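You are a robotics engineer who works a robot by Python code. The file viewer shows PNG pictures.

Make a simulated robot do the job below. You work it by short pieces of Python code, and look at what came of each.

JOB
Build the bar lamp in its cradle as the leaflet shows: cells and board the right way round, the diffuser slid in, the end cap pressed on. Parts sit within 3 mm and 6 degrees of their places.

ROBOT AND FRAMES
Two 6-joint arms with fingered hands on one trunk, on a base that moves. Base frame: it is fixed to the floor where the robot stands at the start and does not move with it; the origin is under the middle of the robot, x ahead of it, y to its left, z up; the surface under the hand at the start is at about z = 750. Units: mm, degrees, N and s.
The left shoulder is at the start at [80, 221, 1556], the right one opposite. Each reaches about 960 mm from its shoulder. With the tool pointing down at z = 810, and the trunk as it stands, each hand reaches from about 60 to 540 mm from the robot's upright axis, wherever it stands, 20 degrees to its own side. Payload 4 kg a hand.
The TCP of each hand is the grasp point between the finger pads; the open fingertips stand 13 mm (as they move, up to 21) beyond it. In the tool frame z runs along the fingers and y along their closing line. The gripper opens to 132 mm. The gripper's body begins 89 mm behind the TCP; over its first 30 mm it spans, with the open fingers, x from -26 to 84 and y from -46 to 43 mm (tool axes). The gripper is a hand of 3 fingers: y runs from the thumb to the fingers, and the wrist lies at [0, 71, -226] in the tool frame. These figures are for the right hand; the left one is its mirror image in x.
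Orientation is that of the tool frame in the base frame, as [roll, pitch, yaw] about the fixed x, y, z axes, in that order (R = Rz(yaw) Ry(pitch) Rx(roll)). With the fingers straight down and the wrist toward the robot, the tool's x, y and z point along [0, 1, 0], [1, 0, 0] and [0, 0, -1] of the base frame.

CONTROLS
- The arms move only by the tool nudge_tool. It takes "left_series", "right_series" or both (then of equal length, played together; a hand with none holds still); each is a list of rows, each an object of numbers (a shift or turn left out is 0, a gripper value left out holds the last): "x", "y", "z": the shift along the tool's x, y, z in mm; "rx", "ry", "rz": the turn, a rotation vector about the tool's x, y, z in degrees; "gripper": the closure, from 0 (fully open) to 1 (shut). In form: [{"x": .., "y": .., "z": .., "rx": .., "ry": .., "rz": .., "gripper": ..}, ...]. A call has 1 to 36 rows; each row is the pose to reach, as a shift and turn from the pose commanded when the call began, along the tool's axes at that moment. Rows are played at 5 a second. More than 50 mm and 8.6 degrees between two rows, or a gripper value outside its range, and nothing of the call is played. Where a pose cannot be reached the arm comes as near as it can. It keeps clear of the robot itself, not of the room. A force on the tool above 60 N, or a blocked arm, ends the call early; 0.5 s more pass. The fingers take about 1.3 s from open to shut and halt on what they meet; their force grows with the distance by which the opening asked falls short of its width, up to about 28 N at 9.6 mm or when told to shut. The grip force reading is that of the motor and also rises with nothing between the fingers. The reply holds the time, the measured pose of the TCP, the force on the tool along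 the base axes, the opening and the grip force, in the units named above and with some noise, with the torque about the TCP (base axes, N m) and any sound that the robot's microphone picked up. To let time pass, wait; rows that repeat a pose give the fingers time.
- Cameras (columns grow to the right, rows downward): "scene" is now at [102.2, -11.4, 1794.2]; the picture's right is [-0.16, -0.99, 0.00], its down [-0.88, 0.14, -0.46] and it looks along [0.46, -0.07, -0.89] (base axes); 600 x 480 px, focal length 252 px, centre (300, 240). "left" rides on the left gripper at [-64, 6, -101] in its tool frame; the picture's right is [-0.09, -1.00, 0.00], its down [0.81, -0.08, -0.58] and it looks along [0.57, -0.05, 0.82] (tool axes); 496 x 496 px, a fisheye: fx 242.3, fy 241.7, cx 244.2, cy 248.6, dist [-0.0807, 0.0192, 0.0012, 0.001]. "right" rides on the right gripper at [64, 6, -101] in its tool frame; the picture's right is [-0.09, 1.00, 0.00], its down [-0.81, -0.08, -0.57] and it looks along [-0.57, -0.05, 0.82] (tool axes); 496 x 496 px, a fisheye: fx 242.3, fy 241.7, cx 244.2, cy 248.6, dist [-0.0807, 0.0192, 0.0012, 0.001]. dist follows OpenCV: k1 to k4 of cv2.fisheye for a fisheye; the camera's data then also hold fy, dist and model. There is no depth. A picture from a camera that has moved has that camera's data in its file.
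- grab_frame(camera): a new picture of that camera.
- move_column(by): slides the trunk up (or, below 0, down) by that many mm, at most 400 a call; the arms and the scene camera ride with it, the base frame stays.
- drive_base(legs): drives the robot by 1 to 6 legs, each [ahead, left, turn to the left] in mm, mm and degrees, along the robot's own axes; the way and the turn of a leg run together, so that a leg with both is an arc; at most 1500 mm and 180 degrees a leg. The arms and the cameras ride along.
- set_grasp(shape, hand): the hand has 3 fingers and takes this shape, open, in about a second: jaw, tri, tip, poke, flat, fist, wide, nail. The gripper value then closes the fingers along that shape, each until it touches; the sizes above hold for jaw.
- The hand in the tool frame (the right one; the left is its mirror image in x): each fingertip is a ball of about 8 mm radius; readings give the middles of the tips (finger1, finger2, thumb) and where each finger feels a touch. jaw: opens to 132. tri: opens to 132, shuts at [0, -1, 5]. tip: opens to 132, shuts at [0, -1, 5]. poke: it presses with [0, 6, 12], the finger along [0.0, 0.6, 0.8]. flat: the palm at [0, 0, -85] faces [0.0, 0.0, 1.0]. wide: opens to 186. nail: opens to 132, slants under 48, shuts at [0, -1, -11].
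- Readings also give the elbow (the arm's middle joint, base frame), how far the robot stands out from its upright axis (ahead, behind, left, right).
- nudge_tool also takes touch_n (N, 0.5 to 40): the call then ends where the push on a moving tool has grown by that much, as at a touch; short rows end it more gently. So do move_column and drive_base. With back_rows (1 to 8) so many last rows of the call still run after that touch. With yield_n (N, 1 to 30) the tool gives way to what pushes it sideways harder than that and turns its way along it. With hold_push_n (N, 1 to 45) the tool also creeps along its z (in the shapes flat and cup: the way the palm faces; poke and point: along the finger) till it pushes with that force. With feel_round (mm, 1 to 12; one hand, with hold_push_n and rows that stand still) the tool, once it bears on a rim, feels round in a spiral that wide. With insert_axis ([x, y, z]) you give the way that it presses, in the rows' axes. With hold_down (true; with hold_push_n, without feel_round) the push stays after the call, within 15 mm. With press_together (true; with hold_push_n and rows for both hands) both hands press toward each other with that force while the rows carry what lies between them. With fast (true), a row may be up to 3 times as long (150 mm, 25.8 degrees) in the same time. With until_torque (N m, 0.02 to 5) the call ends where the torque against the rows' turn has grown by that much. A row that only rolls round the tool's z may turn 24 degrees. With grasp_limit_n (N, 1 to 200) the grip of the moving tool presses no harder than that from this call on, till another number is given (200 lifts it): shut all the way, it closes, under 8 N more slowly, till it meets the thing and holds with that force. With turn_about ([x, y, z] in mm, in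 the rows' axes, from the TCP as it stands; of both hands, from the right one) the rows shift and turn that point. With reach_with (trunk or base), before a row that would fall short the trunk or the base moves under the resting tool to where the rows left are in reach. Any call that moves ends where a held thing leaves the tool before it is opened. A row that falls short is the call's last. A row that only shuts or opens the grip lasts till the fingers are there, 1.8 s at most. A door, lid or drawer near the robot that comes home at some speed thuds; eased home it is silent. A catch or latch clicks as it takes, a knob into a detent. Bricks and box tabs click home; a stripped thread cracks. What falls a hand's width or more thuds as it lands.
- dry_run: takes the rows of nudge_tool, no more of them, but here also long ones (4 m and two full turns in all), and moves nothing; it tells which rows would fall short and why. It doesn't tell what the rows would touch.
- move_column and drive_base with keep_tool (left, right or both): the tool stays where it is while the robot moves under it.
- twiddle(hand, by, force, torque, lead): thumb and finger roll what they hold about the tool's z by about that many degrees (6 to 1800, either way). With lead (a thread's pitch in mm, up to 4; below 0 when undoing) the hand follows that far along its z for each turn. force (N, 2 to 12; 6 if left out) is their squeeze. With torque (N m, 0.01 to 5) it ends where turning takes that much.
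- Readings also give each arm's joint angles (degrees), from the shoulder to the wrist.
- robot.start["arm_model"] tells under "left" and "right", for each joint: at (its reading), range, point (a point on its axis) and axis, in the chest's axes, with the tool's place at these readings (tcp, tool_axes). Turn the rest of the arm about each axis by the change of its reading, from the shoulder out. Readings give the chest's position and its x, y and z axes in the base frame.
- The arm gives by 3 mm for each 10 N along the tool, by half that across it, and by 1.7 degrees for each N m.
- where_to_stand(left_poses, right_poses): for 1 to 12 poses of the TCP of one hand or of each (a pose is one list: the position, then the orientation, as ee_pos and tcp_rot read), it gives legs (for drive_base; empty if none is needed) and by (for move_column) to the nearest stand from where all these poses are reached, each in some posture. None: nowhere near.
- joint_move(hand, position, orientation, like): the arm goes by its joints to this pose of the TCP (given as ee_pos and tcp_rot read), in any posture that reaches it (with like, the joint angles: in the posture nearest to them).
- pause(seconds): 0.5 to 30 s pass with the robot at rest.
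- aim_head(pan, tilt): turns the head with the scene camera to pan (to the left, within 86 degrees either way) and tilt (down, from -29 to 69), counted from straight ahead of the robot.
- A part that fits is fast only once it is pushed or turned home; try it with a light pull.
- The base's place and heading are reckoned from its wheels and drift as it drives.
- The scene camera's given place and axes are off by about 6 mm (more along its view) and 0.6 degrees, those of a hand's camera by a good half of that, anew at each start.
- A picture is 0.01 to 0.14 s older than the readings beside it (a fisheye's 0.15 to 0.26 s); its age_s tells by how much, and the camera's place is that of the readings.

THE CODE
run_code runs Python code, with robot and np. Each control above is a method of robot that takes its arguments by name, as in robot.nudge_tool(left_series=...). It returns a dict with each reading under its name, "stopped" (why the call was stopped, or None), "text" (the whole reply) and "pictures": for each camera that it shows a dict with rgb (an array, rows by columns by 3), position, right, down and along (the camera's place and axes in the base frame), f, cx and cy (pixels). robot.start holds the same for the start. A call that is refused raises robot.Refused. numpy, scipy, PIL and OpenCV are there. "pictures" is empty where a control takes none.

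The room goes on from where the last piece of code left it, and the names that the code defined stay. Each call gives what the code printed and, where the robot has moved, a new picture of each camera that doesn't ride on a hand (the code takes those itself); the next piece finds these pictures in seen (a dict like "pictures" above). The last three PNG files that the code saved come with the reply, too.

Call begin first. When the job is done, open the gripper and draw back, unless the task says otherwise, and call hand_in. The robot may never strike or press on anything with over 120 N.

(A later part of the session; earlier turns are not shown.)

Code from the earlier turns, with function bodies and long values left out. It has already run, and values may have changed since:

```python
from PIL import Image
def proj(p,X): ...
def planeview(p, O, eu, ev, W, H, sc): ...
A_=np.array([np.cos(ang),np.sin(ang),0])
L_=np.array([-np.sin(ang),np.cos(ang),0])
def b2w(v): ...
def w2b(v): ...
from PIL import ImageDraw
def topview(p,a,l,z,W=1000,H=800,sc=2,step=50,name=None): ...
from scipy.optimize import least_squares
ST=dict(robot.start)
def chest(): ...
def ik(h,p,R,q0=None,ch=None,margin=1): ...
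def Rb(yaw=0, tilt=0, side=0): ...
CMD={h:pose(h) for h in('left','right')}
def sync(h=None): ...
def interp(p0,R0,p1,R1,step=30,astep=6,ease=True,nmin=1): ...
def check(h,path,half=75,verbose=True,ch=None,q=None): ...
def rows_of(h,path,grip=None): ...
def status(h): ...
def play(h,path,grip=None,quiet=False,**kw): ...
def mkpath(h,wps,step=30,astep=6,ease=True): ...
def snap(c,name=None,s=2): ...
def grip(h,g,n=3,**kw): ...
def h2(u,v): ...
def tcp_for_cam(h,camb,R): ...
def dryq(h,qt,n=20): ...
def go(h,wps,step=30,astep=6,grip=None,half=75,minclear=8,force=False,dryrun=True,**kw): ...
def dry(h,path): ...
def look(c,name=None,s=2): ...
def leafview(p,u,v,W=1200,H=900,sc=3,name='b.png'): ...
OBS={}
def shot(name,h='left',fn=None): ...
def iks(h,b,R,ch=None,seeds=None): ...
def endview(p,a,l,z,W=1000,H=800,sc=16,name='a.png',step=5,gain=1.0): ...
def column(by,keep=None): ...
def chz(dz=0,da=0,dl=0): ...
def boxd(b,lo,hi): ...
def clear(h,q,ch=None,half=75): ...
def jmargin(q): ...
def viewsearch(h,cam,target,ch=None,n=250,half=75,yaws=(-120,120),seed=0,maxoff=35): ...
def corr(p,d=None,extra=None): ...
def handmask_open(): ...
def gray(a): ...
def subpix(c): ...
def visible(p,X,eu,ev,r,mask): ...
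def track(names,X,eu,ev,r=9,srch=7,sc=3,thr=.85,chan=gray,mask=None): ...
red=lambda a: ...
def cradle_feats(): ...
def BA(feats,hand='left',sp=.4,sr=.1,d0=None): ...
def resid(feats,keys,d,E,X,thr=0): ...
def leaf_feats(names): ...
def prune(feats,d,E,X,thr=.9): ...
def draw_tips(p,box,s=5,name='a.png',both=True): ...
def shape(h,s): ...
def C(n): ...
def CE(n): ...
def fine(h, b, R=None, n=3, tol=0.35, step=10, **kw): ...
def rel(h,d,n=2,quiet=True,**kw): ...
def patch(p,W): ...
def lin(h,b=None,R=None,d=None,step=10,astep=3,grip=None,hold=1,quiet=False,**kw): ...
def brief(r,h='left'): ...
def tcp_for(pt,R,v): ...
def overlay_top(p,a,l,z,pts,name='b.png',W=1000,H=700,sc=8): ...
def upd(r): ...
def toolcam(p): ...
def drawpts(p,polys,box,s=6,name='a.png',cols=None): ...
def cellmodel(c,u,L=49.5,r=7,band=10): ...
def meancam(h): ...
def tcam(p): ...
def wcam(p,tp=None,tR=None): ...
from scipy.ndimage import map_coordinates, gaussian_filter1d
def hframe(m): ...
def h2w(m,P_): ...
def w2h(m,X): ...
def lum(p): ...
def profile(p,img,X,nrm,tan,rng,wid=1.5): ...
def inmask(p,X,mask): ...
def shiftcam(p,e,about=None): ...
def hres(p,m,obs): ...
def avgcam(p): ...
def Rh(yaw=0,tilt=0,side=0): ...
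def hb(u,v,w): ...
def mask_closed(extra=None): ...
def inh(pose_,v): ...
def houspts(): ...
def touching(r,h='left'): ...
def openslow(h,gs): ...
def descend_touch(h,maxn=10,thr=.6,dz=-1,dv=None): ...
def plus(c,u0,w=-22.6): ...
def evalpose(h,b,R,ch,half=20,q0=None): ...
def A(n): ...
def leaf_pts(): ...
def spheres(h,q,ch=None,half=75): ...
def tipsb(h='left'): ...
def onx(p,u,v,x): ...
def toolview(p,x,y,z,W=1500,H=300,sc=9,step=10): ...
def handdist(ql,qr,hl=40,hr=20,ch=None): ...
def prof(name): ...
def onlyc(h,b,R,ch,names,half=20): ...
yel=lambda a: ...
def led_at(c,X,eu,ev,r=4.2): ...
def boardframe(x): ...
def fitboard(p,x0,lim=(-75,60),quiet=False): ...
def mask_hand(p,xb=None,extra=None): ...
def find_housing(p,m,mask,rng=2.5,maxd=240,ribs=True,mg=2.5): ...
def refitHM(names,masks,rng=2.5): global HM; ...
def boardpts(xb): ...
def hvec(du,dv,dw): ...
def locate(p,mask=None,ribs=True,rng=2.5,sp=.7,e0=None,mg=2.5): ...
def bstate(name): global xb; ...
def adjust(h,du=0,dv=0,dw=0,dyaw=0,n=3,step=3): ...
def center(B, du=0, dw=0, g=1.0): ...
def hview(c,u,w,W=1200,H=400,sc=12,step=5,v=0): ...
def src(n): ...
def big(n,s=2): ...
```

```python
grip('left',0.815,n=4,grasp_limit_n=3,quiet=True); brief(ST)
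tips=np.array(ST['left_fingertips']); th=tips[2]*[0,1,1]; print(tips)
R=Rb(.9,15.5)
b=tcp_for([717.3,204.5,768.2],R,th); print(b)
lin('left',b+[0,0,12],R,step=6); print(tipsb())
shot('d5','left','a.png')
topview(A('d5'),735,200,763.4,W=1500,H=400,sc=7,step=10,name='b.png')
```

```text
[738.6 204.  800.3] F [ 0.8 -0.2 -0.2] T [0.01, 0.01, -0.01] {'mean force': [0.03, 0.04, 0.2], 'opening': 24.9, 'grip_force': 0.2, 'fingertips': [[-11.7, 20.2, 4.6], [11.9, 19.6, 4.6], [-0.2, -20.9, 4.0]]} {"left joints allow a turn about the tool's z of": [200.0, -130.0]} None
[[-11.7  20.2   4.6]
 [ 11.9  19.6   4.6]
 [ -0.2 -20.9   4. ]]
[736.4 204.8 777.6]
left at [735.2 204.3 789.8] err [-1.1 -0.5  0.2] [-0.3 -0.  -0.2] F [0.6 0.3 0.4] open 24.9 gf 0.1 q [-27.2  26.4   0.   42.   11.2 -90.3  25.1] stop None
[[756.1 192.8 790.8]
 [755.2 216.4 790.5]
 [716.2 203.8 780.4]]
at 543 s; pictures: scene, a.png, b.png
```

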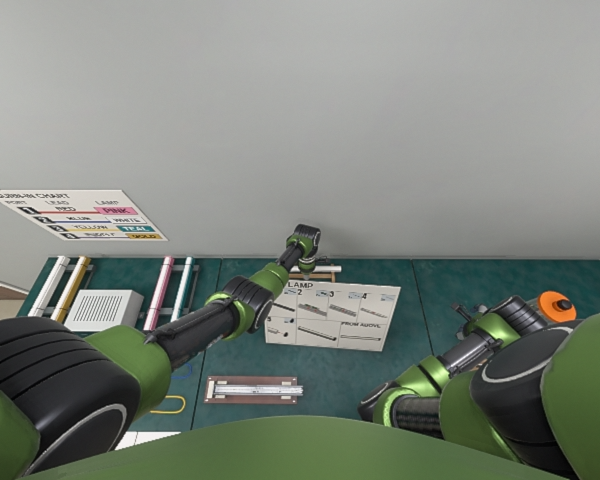

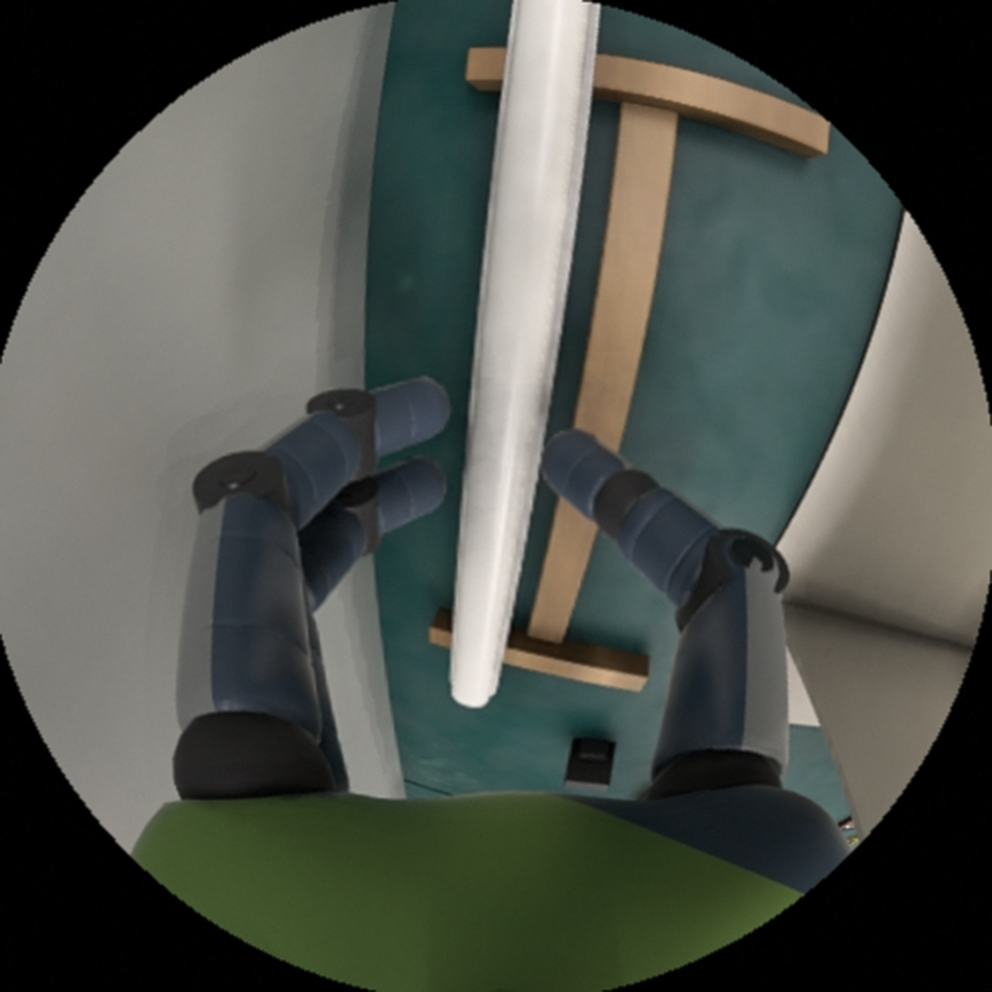

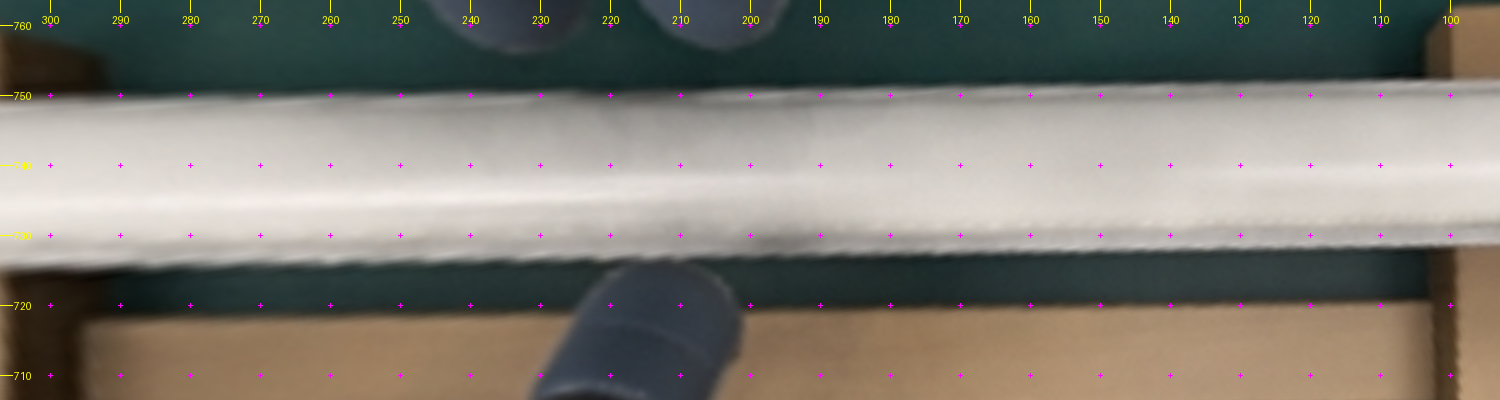

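```python
r=lin('left',d=[0,0,-12],step=3,touch_n=3); brief(r); print(tipsb())
if not r['stopped']:
    def cage(s):
        t=15.5+(3.5-15.5)*s; R=Rb(.9,t)
        return tcp_for([717.3+(667.5-717.3)*s,204.5,768.2+(770.4-768.2)*min(1,s*1.2)],R,th),R
    path=[(b2w(cage(s)[0]),cage(s)[1]) for s in np.linspace(0,1,26)[1:]]
    check('left',path,half=15)
    r=play('left',path[:10]+[path[9]],touch_n=4); brief(r); print(tipsb())
    shot('d6','left','a.png')
    topview(A('d6'),720,200,763.4,W=1500,H=500,sc=5,step=10,name='b.png')
```

```text
left at [734.6 204.  778. ] err [-1.8 -0.8  0.4] [-0.3  0.1 -0.1] F [ 0.3  0.4 -0.5] open 24.9 gf 0.1 q [-27.1  28.4   0.   36.5  11.2 -86.8  24.3] stop None
[734.6 204.  778. ] F [ 0.3  0.4 -0.5] T [-0.01, 0.01, 0.02] {'opening': 24.9, 'grip_force': 0.1, 'fingertips': [[-11.7, 20.2, 4.6], [11.9, 19.6, 4.6], [-0.2, -20.9, 4.0]]} {"left joints allow a turn about the tool's z of": [200.0, -130.0]} None
[[755.4 192.6 779. ]
 [754.5 216.2 778.7]
 [715.5 203.5 768.6]]
left ikerr 0.0 dq 3 q [-26.8  32.5   0.   26.8  15.7 -92.8  22.9] {'wall': (15, 'wrist'), 'leaf': (21, 'fore'), 'table': (91, 'palm'), 'obj': (27, 'tip/lbase')}
left at [716.9 204.  778.4] err [-0.3 -0.8  1.3] [ 0.  -0.2 -0.1] F [ 1.2 -0.3 -0.5] open 24.9 gf 0.0 q [-27.2  29.    0.   35.1  12.9 -90.3  24.3] stop None
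[716.9 204.  778.4] F [ 1.2 -0.3 -0.5] T [-0.02, -0.02, 0.0] {'opening': 24.9, 'grip_force': 0.0, 'fingertips': [[-11.7, 20.2, 4.6], [11.9, 19.6, 4.6], [-0.2, -20.9, 4.0]]} {"left joints allow a turn about the tool's z of": [200.0, -130.0]} None
[[737.8 192.6 777.7]
 [736.9 216.2 777.6]
 [697.2 203.5 770.5]]
at 547 s; pictures: scene, a.png, b.png
```

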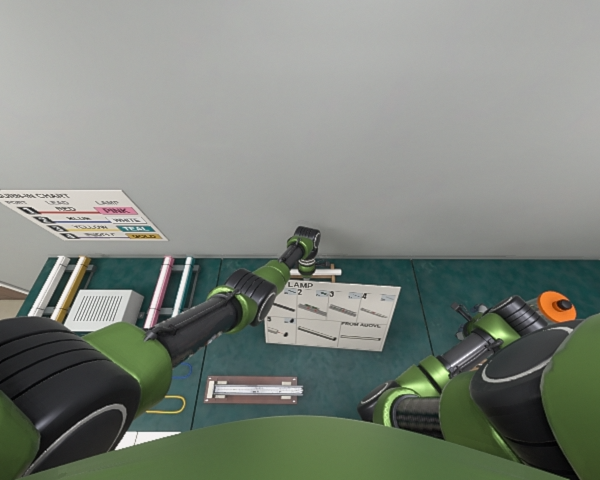

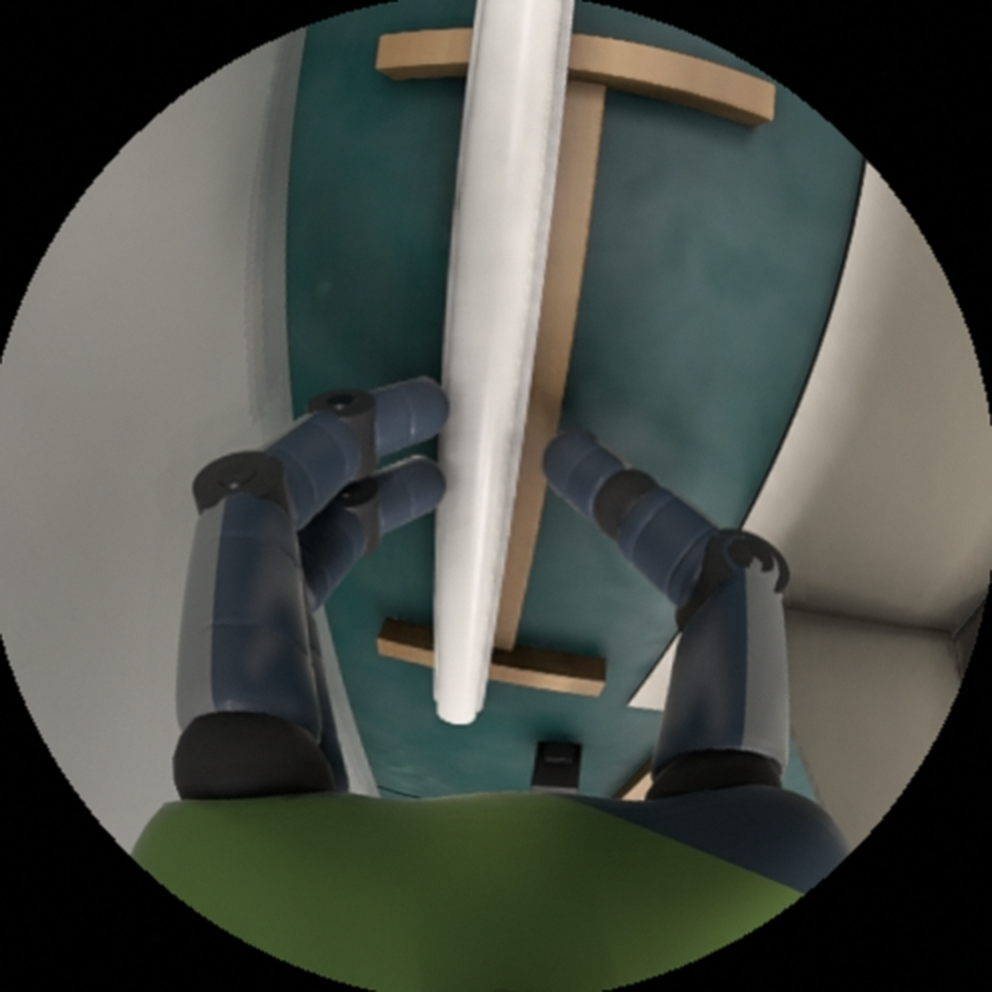

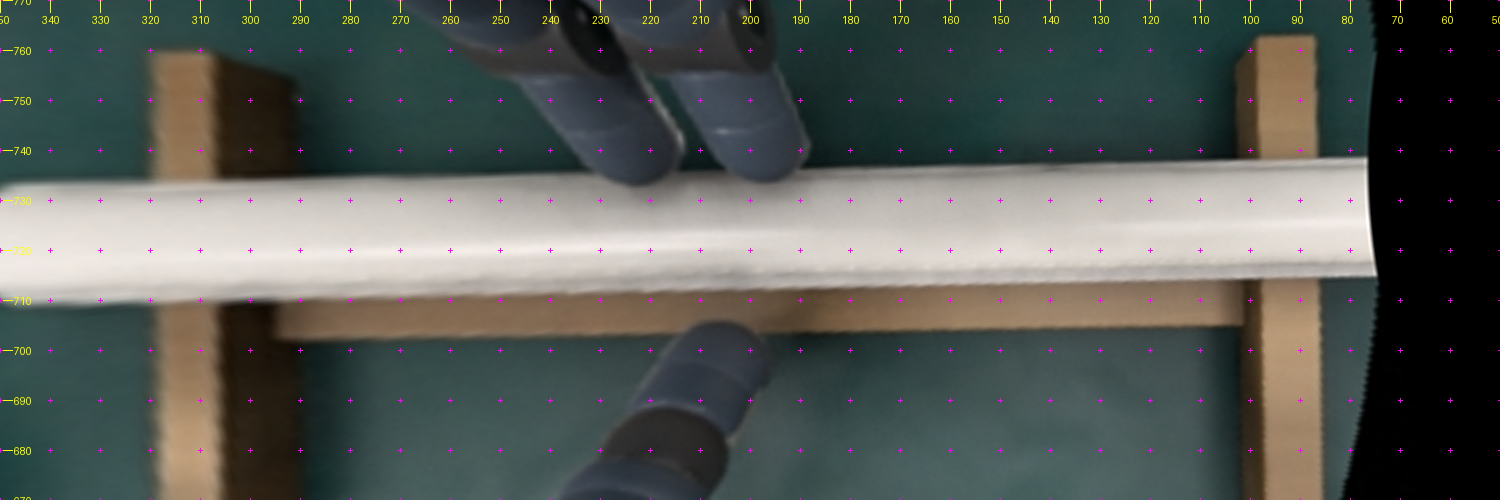

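```python
pp=[(p_-b2w([1.0*min(1,i/5),0,0.5*min(1,i/5)]),R_) for i,(p_,R_) in enumerate(path[10:])]
r=play('left',pp+[pp[-1]],touch_n=4); brief(r); print(tipsb())
shot('d7','left','a.png')
topview(A('d7'),700,200,763.4,W=1500,H=500,sc=5,step=10,name='b.png')
```

```text
left at [685.8 204.3 775.5] err [-1.3 -0.5  0.3] [ 0.2 -0.3 -0. ] F [-0.9 -0.5  1.4] open 24.9 gf 0.1 q [-27.3  30.2   0.   31.4  15.8 -94.5  24. ] stop None
[685.8 204.3 775.5] F [-0.9 -0.5  1.4] T [0.01, -0.02, 0.04] {'opening': 24.9, 'grip_force': 0.1, 'fingertips': [[-11.7, 20.2, 4.6], [11.9, 19.6, 4.6], [-0.2, -20.9, 4.0]]} {"left joints allow a turn about the tool's z of": [200.0, -140.0]} None
[[706.5 192.9 772.2]
 [705.5 216.5 772.3]
 [665.2 203.8 770.1]]
at 551 s; pictures: scene, a.png, b.png
```

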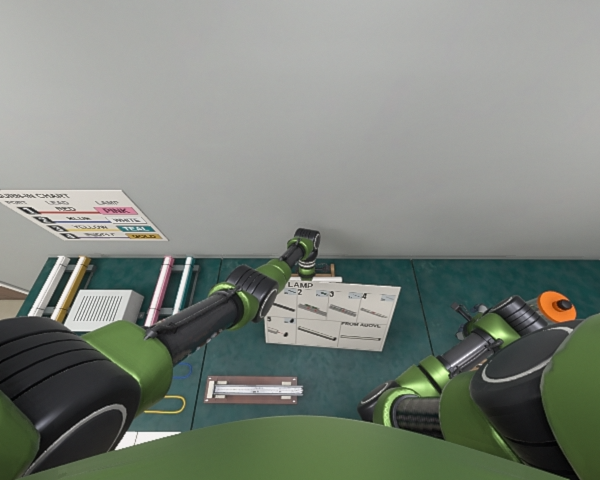

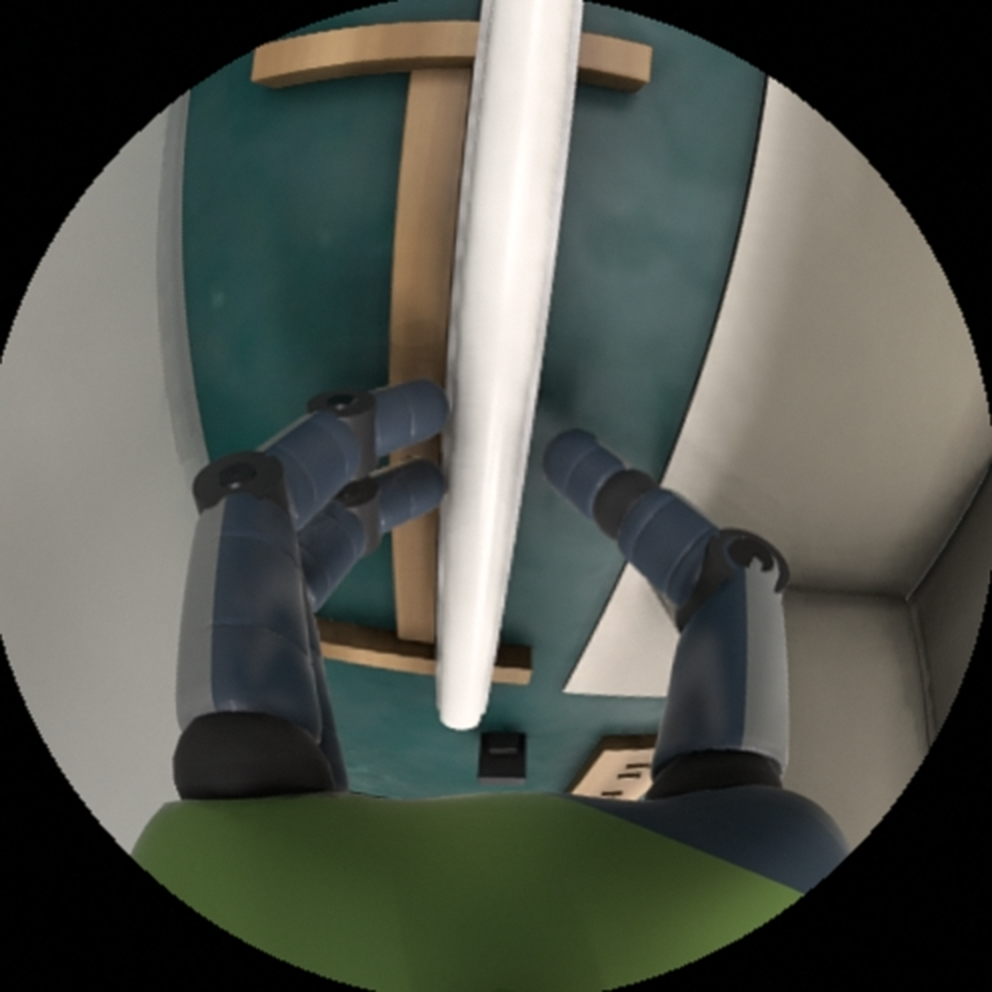

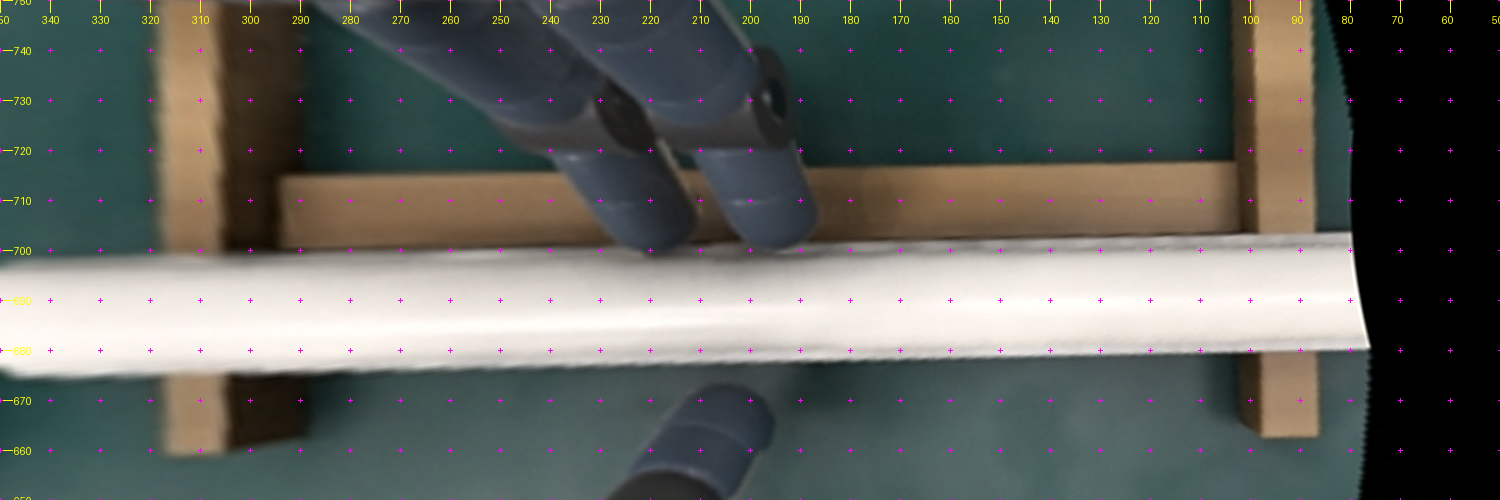

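```python
lin('left',d=[3,0,1],step=2,quiet=True,grip=0.76)
lin('left',d=[0,0,12],step=4,quiet=True)
go('left',[([689,252,790],Rb(1.25,3))],half=18,minclear=6)
column(8)
shot('d8','left','a.png'); brief(ST); print(tipsb()); print(clear('left',np.array(ST['left_joint angles']),None,18))
topview(A('d8'),690,250,763.4,W=1500,H=400,sc=6,step=10,name='b.png')
```

```text
left ikerr 0.0 dq 4 q [ -21.6   24.3    0.    43.8   13.5 -102.8   21. ] {'wall': (12, 'wrist'), 'leaf': (12, 'fore'), 'table': (106, 'palm'), 'obj': (33, 'tip/lbase')}
left at [687.9 250.9 790.4] err [-1.1 -1.1  0.4] [-0.3 -0.3  0.1] F [-0.  -0.8  0.7] open 32.2 gf 0.2 q [ -22.    23.1    0.    46.1   13.9 -103.3   21.5] stop None
chest z 1514.1 None
left at [688.6 250.2 796.5] err [0. 0. 0.] [0. 0. 0.] F [ 0.1 -1.1  0.5] open 32.2 gf 0.1 q [ -22.    23.     0.    46.4   13.8 -103.5   21.5] stop None
right at [ 498.7 -293.2  963.5] err [0. 0. 0.] [0. 0. 0.] F [ 0.   0.1 -0.3] open 38.9 gf 0.0 q [  57.3  -14.4    0.   119.3   -1.4 -111.6  -12. ] stop None
[688.7 250.2 796.7] F [ 0.4 -0.5  0.3] T [-0.02, -0.0, 0.01] {'mean force': [0.19, -0.19, 0.05], 'opening': 32.2, 'grip_force': 0.1, 'fingertips': [[-12.0, 24.2, 4.8], [12.2, 24.5, 5.6], [0.3, -24.9, 3.8]]} {} None
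[[713.4 238.8 793.3]
 [713.2 263.  792.5]
 [664.1 250.  791.5]]
{'wall': (17, 'wrist'), 'leaf': (13, 'fing'), 'table': (116, 'palm'), 'obj': (37, 'tip/lbase')}
at 556 s; pictures: scene, a.png, b.png
```

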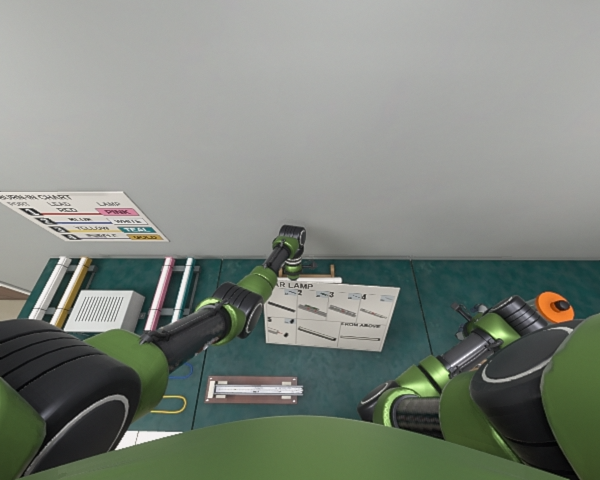

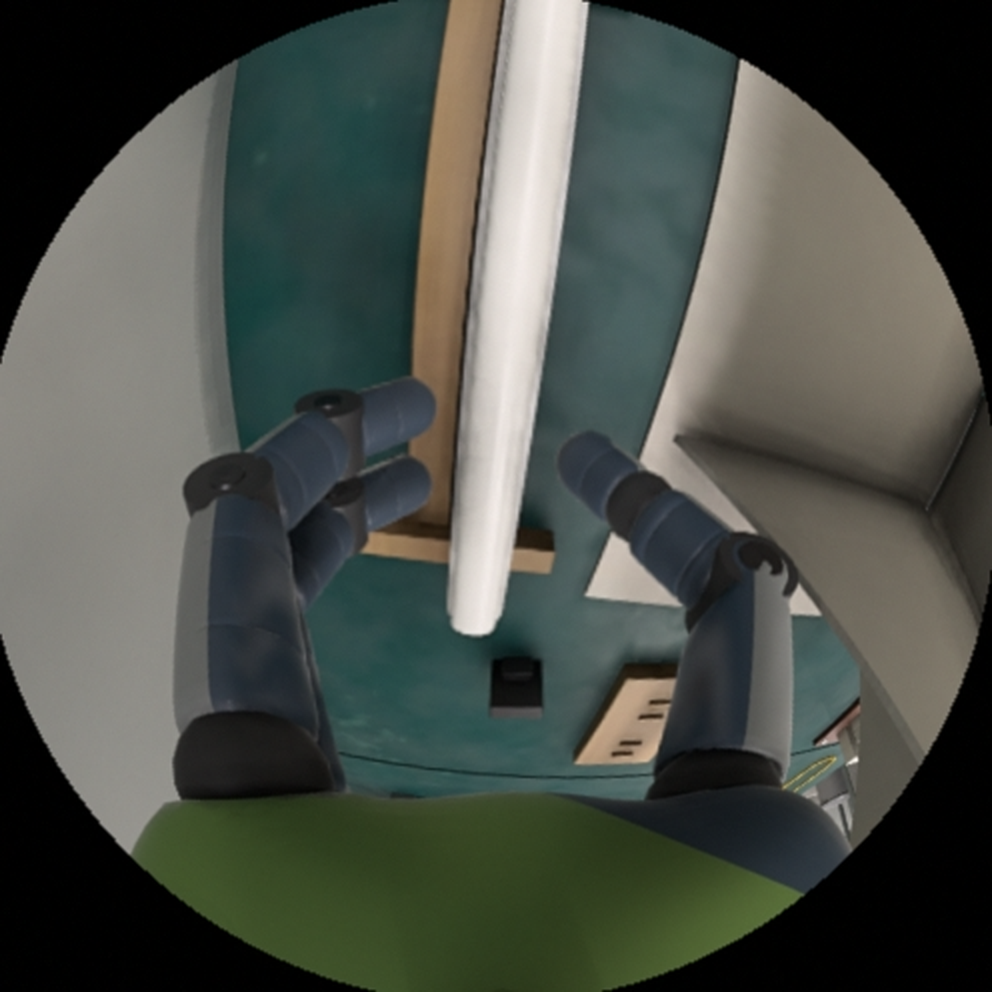

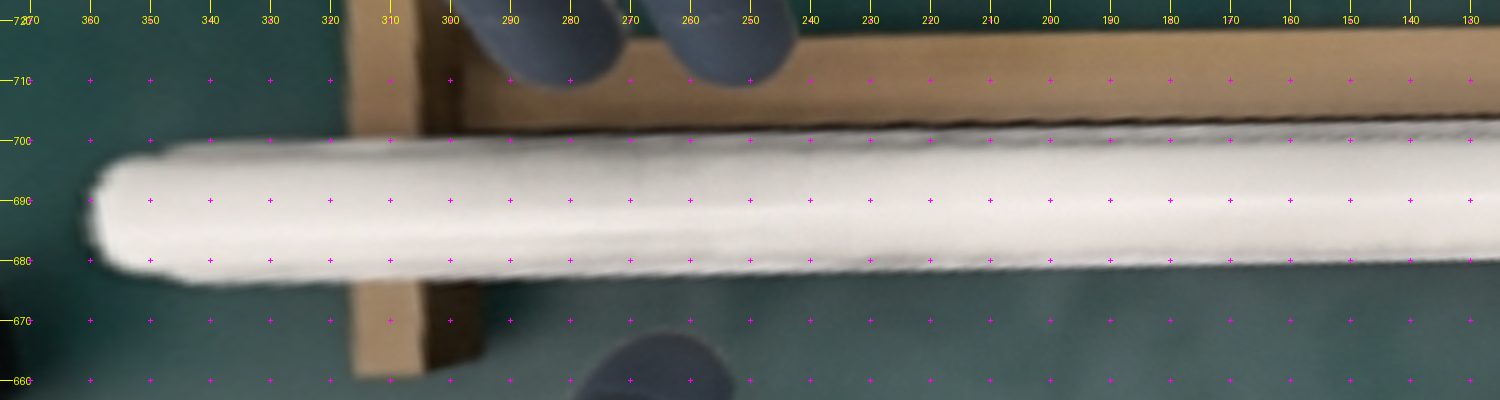

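```python
names=['d1','d2','d3','d4','d5','d6','d7','d8']
ims=[]
for n in names:
    row=[]
    for a,l in ((760,313),(661,311.5),(763,93),(663,92)):
        row.append(planeview(A(n),b2w([a,l,762.4]),-L_,-A_,180,120,6))
    ims.append(np.hstack(row))
im=Image.fromarray(np.vstack(ims)); d=ImageDraw.Draw(im)
for i in range(8):
    for j in range(4):
        x,y=j*180+90,i*120+60
        d.line([(x-60,y),(x+60,y)],fill=(255,0,255))
        for k in(-6,6): d.line([(x+k*6,y-8),(x+k*6,y+8)],fill=(255,0,255))
im.save('a.png')
for n in names: print(n,w2b(A(n)['position']))
```

```text
d1 [711.1 348.3 917.6]
d2 [712.3 287.4 913.8]
d3 [718.8 215.2 908.1]
d4 [719.7 140.9 902.4]
d5 [716.5 141.5 892.1]
d6 [706.9 140.2 881.5]
d7 [688.7 140.2 878.4]
d8 [692.6 188.1 900.9]
at 556 s; pictures: a.png
```

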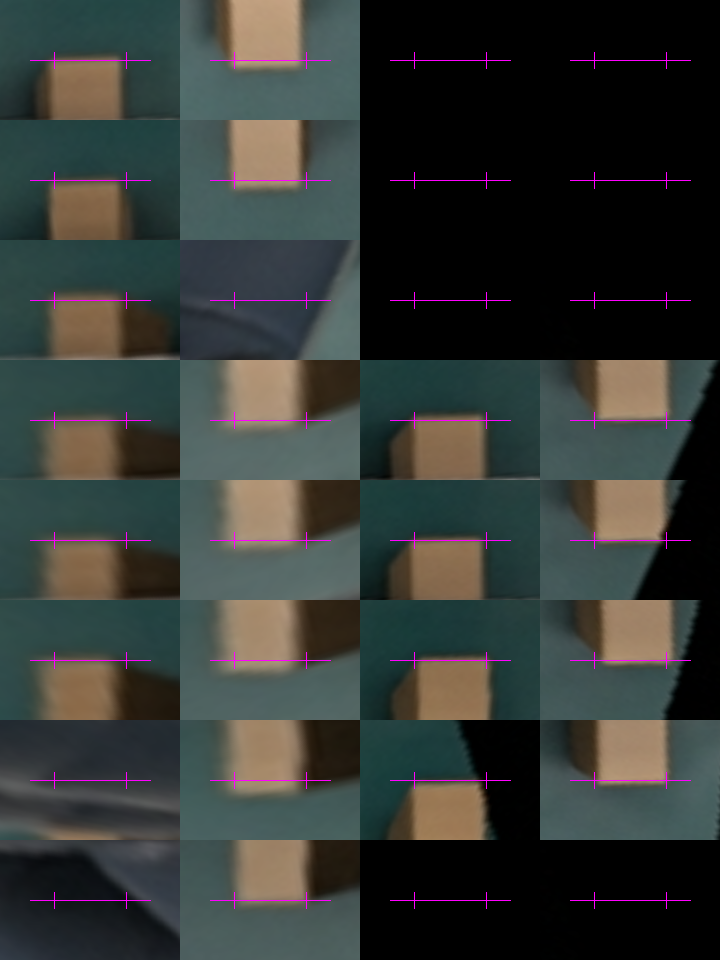

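```python
R=Rb(1.1,2.8)
mid=np.array([0,-.3,4.6])
b=tcp_for([689.6,252,771.0],R,mid); print(b)
go('left',[(b+[0.8,0.5,5],R)],step=6,half=18,minclear=3)
lin('left',d=[0,0,-5],step=2,touch_n=3)
pp=[]
for i in range(1):
    shot('d9','left','a.png'); print(tipsb()); brief(ST)
toolview(OBS['d9'],0,0,11.6,W=1500,H=400,sc=8,step=10).save('b.png')
print(w2b(chest()[0]))
```

```text
[689.7 252.  775.6]
left ikerr 0.0 dq 3 q [-21.7  27.9   0.   34.5  13.3 -97.4  19.6] {'wall': (10, 'wrist'), 'leaf': (12, 'fing'), 'table': (97, 'palm'), 'obj': (28, 'tip/lbase')}
left at [689.4 253.1 782.6] err [-1.1  0.6  2. ] [-0.   0.3 -0.4] F [ 0.   0.8 -0.6] open 32.2 gf 0.1 q [-21.6  26.1   0.   38.3  13.3 -99.4  19.7] stop None
left at [690.1 253.3 777.8] err [-0.3  0.8  2.2] [-0.   0.2 -0.3] F [-0.8 -0.1  0.6] open 32.2 gf 0.0 q [-21.6  27.1   0.   35.5  13.2 -97.7  19.3] stop None
[[714.4 241.7 773.9]
 [714.4 265.9 773.1]
 [665.2 253.3 772.7]]
[689.9 253.4 777.6] F [ 0.6  0.3 -0.3] T [-0.01, 0.03, 0.01] {'mean force': [0.16, 0.1, -0.08], 'opening': 32.2, 'grip_force': 0.2, 'fingertips': [[-12.0, 24.2, 4.8], [12.2, 24.5, 5.6], [0.3, -24.9, 3.8]]} {} None
[ 216.   207.8 1514.1]
at 559 s; pictures: scene, a.png, b.png
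```

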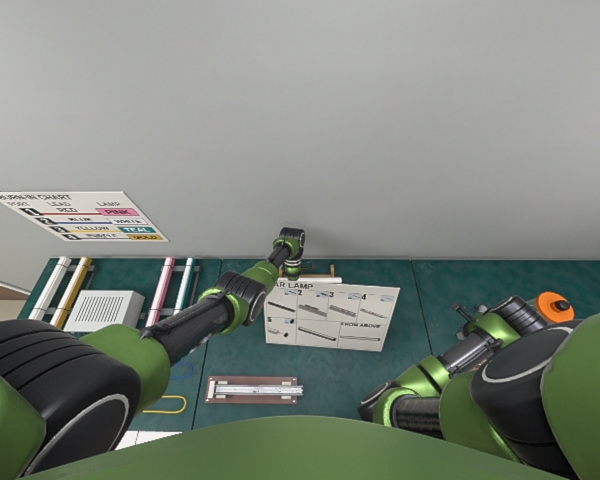

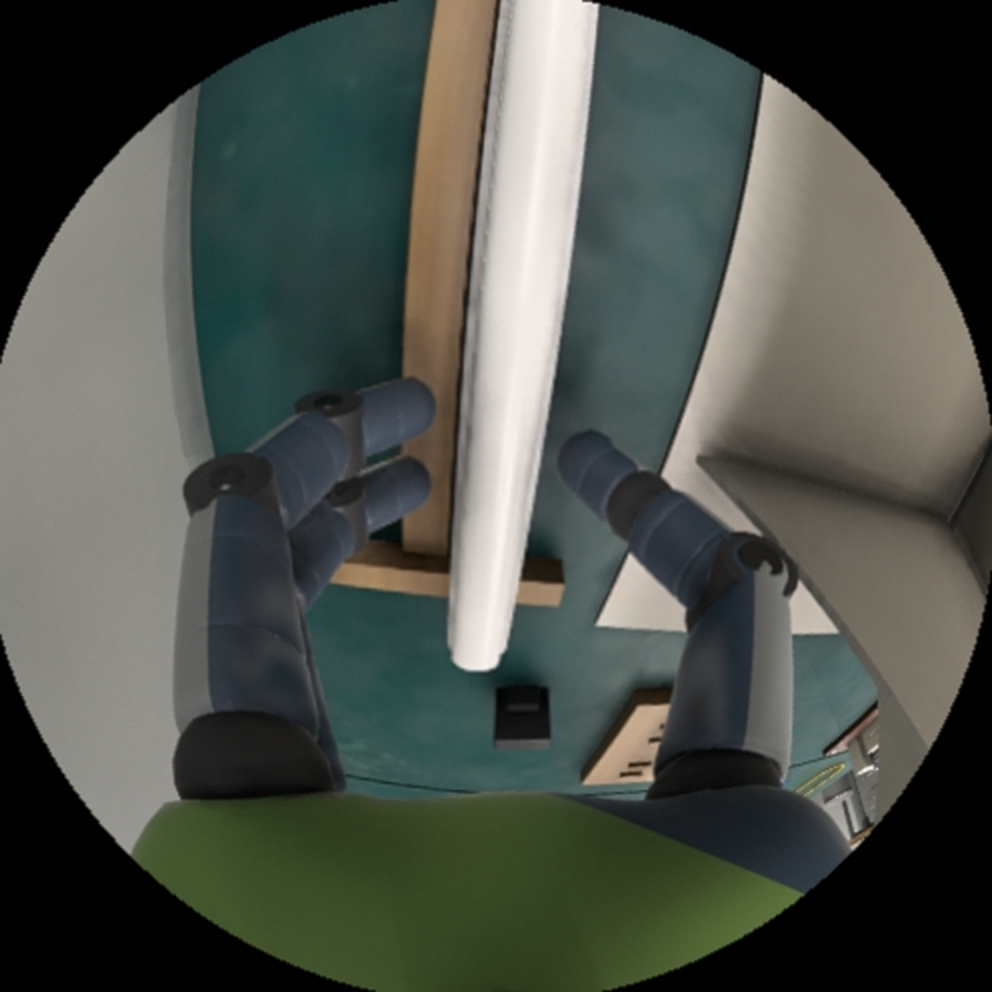

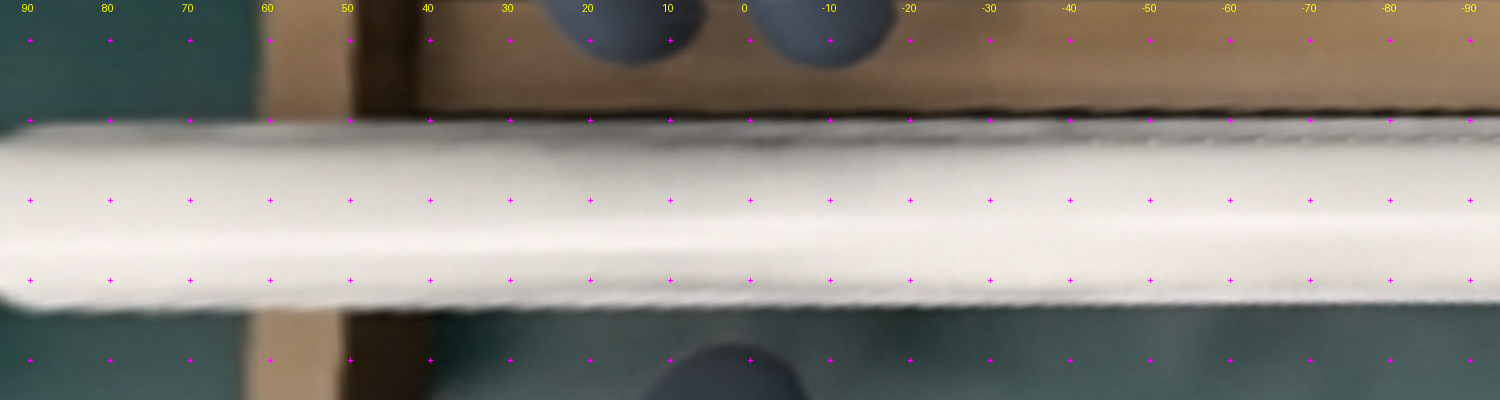

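```python
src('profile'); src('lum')
def diffedges(p,z=11.,y0=-1.,xs=None,W=23.6,rng=2.5,yaw=0):
    c=tcam(p); img=lum(p); out=[]
    xs=np.r_[np.arange(-110,-24,4.),np.arange(28,86,3.)] if xs is None else xs
    for x in xs:
        for sg in(1,-1):
            X=np.array([x,y0+np.radians(yaw)*x+sg*W/2,z])
            if np.hypot(*(proj(c,X)-[244,248]))>238: continue
            s,I=profile(c,img,X,np.array([0,sg,0.]),np.array([1,0,0.]),rng+1); g=-gaussian_filter1d(I,3,order=1)[10:-10]
            pk=[i for i in range(1,len(g)-1) if g[i]>=g[i-1] and g[i]>g[i+1] and g[i]>max(1.5,.55*g.max())]
            if pk: out.append((x,sg,X[1]+sg*s[10+pk[-1]],g[pk[-1]]))
    return np.array(out)
def fitdiff(p,z=11.,y0=-1.,W=23.6,xs=None,yaw=0,quiet=False):
    c=tcam(p); E=diffedges(p,z,y0,xs,W,yaw=yaw); cp=c['position']
    def f(v):
        zz=v[2]+np.radians(v[3])*E[:,0]; k=(zz-cp[2])/(z-cp[2]); x=cp[0]+(E[:,0]-cp[0])*k; y=cp[1]+(E[:,2]-cp[1])*k
        return y-(v[0]+np.radians(v[1])*x+E[:,1]*W/2)
    s=least_squares(f,[y0,yaw,z,0],loss='soft_l1',f_scale=.1)
    if not quiet: print('diff n',len(E),'rms',np.sqrt(np.mean(s.fun**2)).round(2),'y0,yaw,z(flange top),pitch',s.x.round(2).tolist())
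    return s.x
fitdiff(OBS['d9'],13,-1.6); fitdiff(OBS['d8'],32,-.6)
lin('left',d=[-0.9,0,-2.0],step=1.5,touch_n=3,hold=2)
shot('d10','left'); print(tipsb()); fitdiff(OBS['d10'],11,-.8)
```

```text
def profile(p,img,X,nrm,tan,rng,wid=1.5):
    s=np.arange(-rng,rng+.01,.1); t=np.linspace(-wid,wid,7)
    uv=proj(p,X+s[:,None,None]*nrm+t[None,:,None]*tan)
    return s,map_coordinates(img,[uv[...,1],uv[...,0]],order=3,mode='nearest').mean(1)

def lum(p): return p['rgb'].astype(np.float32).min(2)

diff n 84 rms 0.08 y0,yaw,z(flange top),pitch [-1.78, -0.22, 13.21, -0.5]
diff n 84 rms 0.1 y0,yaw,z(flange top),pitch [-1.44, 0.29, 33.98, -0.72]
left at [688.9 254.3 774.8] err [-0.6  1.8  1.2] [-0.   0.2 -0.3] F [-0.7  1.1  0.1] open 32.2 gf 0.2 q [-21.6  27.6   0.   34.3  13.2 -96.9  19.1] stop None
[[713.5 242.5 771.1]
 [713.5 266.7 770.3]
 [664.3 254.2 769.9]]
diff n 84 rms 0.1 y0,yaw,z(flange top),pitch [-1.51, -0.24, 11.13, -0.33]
at 561 s; pictures: scene
```

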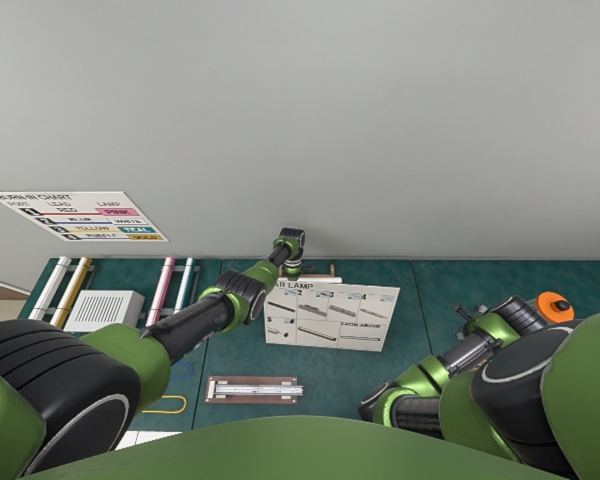

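```python
rel('left',[-0.6,0,0],n=2)
r=play('left',[CMD['left']]*9,grip=1.0,grasp_limit_n=6); brief(r)
shot('d11','left','a.png'); brief(ST); fitdiff(OBS['d11'],11,-.8)
toolview(OBS['d11'],0,0,11.,W=1500,H=400,sc=7,step=10).save('b.png')
```

```text
left at [688.6 254.5 775.5] err [-0.4  2.   1.9] [-0.   0.2 -0.3] F [-1.5 -0.4  2.1] open 16.8 gf 5.1 q [-21.7  27.3   0.   35.   13.3 -97.3  19.3] stop None
[688.6 254.5 775.5] F [-1.5 -0.4  2.1] T [-0.04, -0.0, 0.02] {'mean force': [-0.18, -0.03, 1.76], 'opening': 16.8, 'grip_force': 5.1, 'fingertips': [[-12.0, 16.7, 5.6], [11.8, 16.2, 4.6], [0.5, -16.2, 4.6]], 'touch': [[-12.1, 9.1, 7.5], [10.7, 10.4, 7.7], [0.2, -10.1, 8.1]]} {"left joints allow a turn about the tool's z of": [200.0, -150.0]} None
[688.6 254.5 775.5] F [ 0.1 -0.6  3. ] T [-0.03, -0.03, 0.05] {'mean force': [-0.04, -0.1, 2.61], 'opening': 16.8, 'grip_force': 5.4, 'fingertips': [[-12.0, 16.7, 5.6], [11.8, 16.2, 4.6], [0.5, -16.2, 4.6]], 'touch': [[-12.3, 10.1, 7.7], [10.8, 10.1, 8.0], [-0.3, -11.4, 8.3]]} {} None
diff n 84 rms 0.1 y0,yaw,z(flange top),pitch [-0.35, -0.2, 12.12, -0.55]
at 565 s; pictures: scene, a.png, b.png
```

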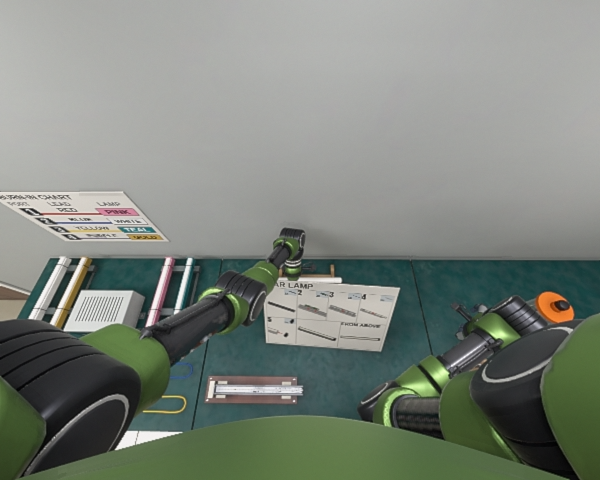

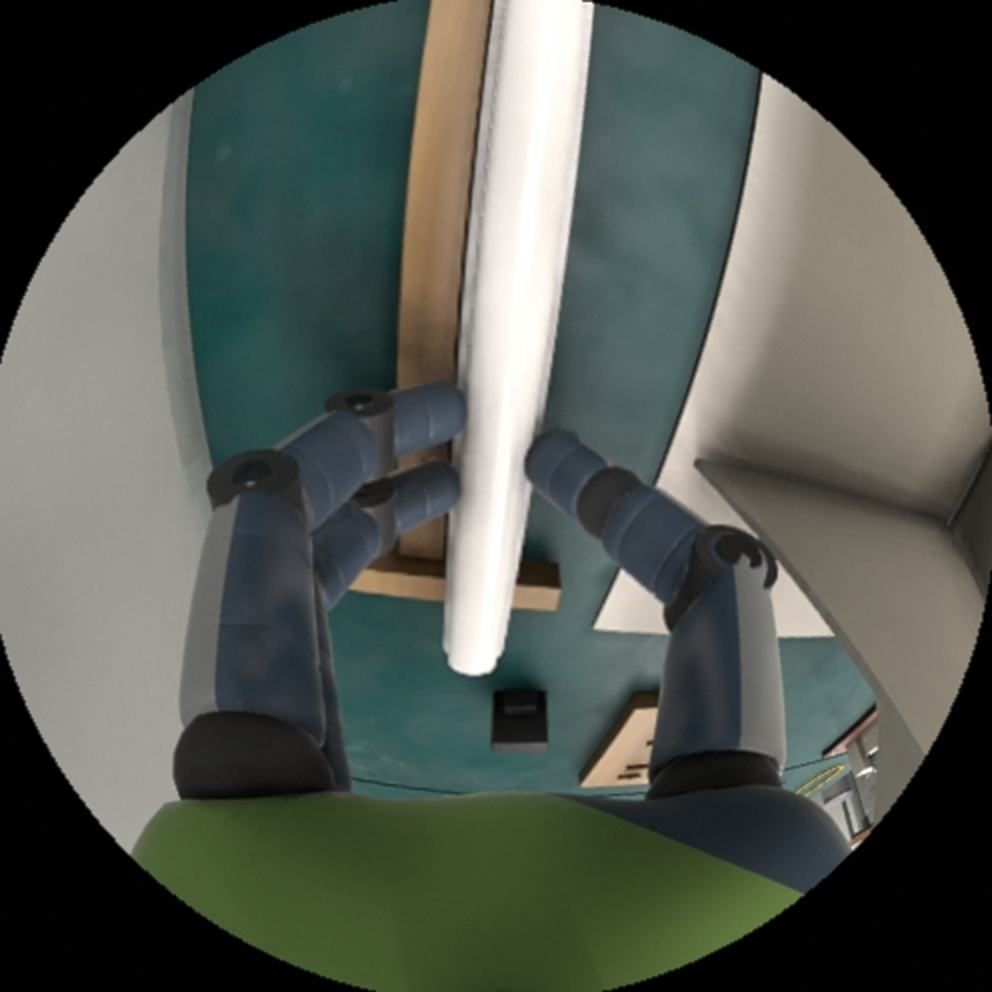

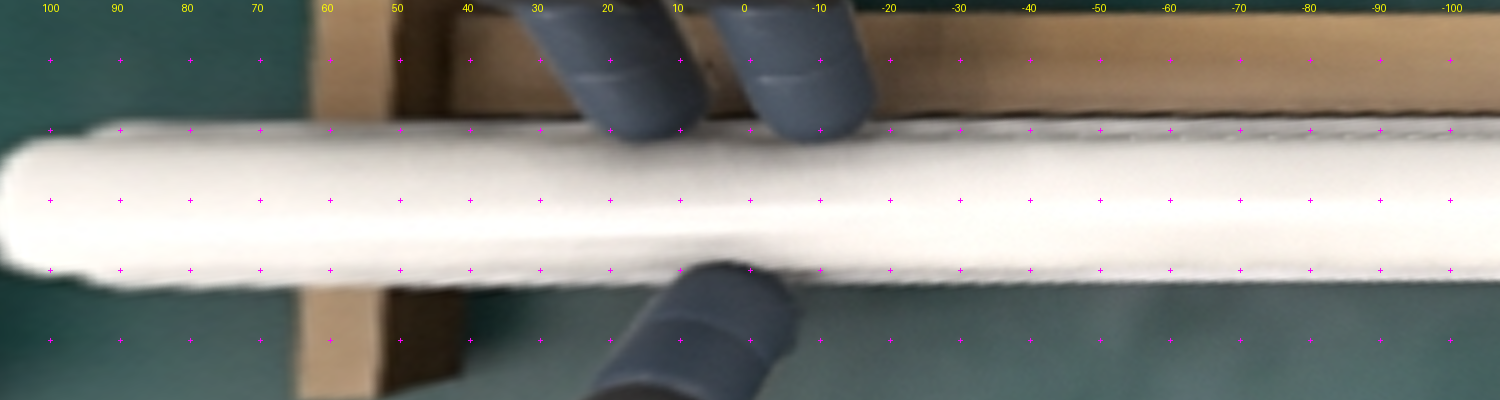

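```python
r=lin('left',d=[0,0,5],step=1.5,hold=2); brief(r)
shot('d12','left','a.png'); brief(ST); fitdiff(OBS['d12'],12,-.4)
upd(robot.pause(seconds=3))
shot('d13','left'); brief(ST); fitdiff(OBS['d13'],12,-.4)
im=np.vstack([np.array(toolview(OBS[n],10,0,12.,W=1500,H=260,sc=6.5,step=10)) for n in('d11','d12','d13')]); Image.fromarray(im).save('b.png')
```

```text
left at [688.7 252.4 780.2] err [-0.2 -0.1  1.6] [-0.   0.2 -0.3] F [0.1 0.1 1.8] open 14.1 gf 5.1 q [-21.8  26.4   0.   37.3  13.3 -98.7  19.6] stop None
[688.7 252.4 780.2] F [0.1 0.1 1.8] T [-0.01, -0.03, 0.01] {'mean force': [0.23, 0.03, 1.48], 'opening': 14.1, 'grip_force': 5.1, 'fingertips': [[-11.4, 13.5, 5.6], [12.0, 12.9, 3.6], [-0.5, -14.2, 2.7]], 'touch': [[-11.7, 6.9, 7.5], [12.0, 7.1, 7.9], [-0.2, -7.9, 7.5]]} {"left joints allow a turn about the tool's z of": [200.0, -150.0]} None
[688.8 252.3 780.1] F [0.9 0.1 1.4] T [0.0, -0.02, 0.02] {'mean force': [0.12, -0.07, 1.06], 'opening': 14.1, 'grip_force': 5.0, 'fingertips': [[-11.4, 13.5, 5.6], [12.0, 12.9, 3.6], [-0.5, -14.2, 2.7]], 'touch': [[-11.5, 6.8, 8.1], [12.3, 6.6, 6.8], [0.0, -7.5, 7.6]]} {} None
diff n 84 rms 0.11 y0,yaw,z(flange top),pitch [-0.66, 0.13, 15.66, -0.48]
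[688.8 252.3 780.1] F [ 0.  -0.4  1.3] T [-0.01, 0.02, 0.0] {'mean force': [0.16, -0.01, 1.14], 'opening': 14.1, 'grip_force': 5.4, 'fingertips': [[-11.4, 13.5, 5.6], [12.0, 12.9, 3.6], [-0.5, -14.2, 2.7]], 'touch': [[-11.7, 6.9, 8.7], [12.1, 7.4, 7.4], [-0.3, -8.1, 7.6]]} {} None
diff n 84 rms 0.1 y0,yaw,z(flange top),pitch [-0.67, 0.13, 15.64, -0.45]
at 571 s; pictures: scene, a.png, b.png
```

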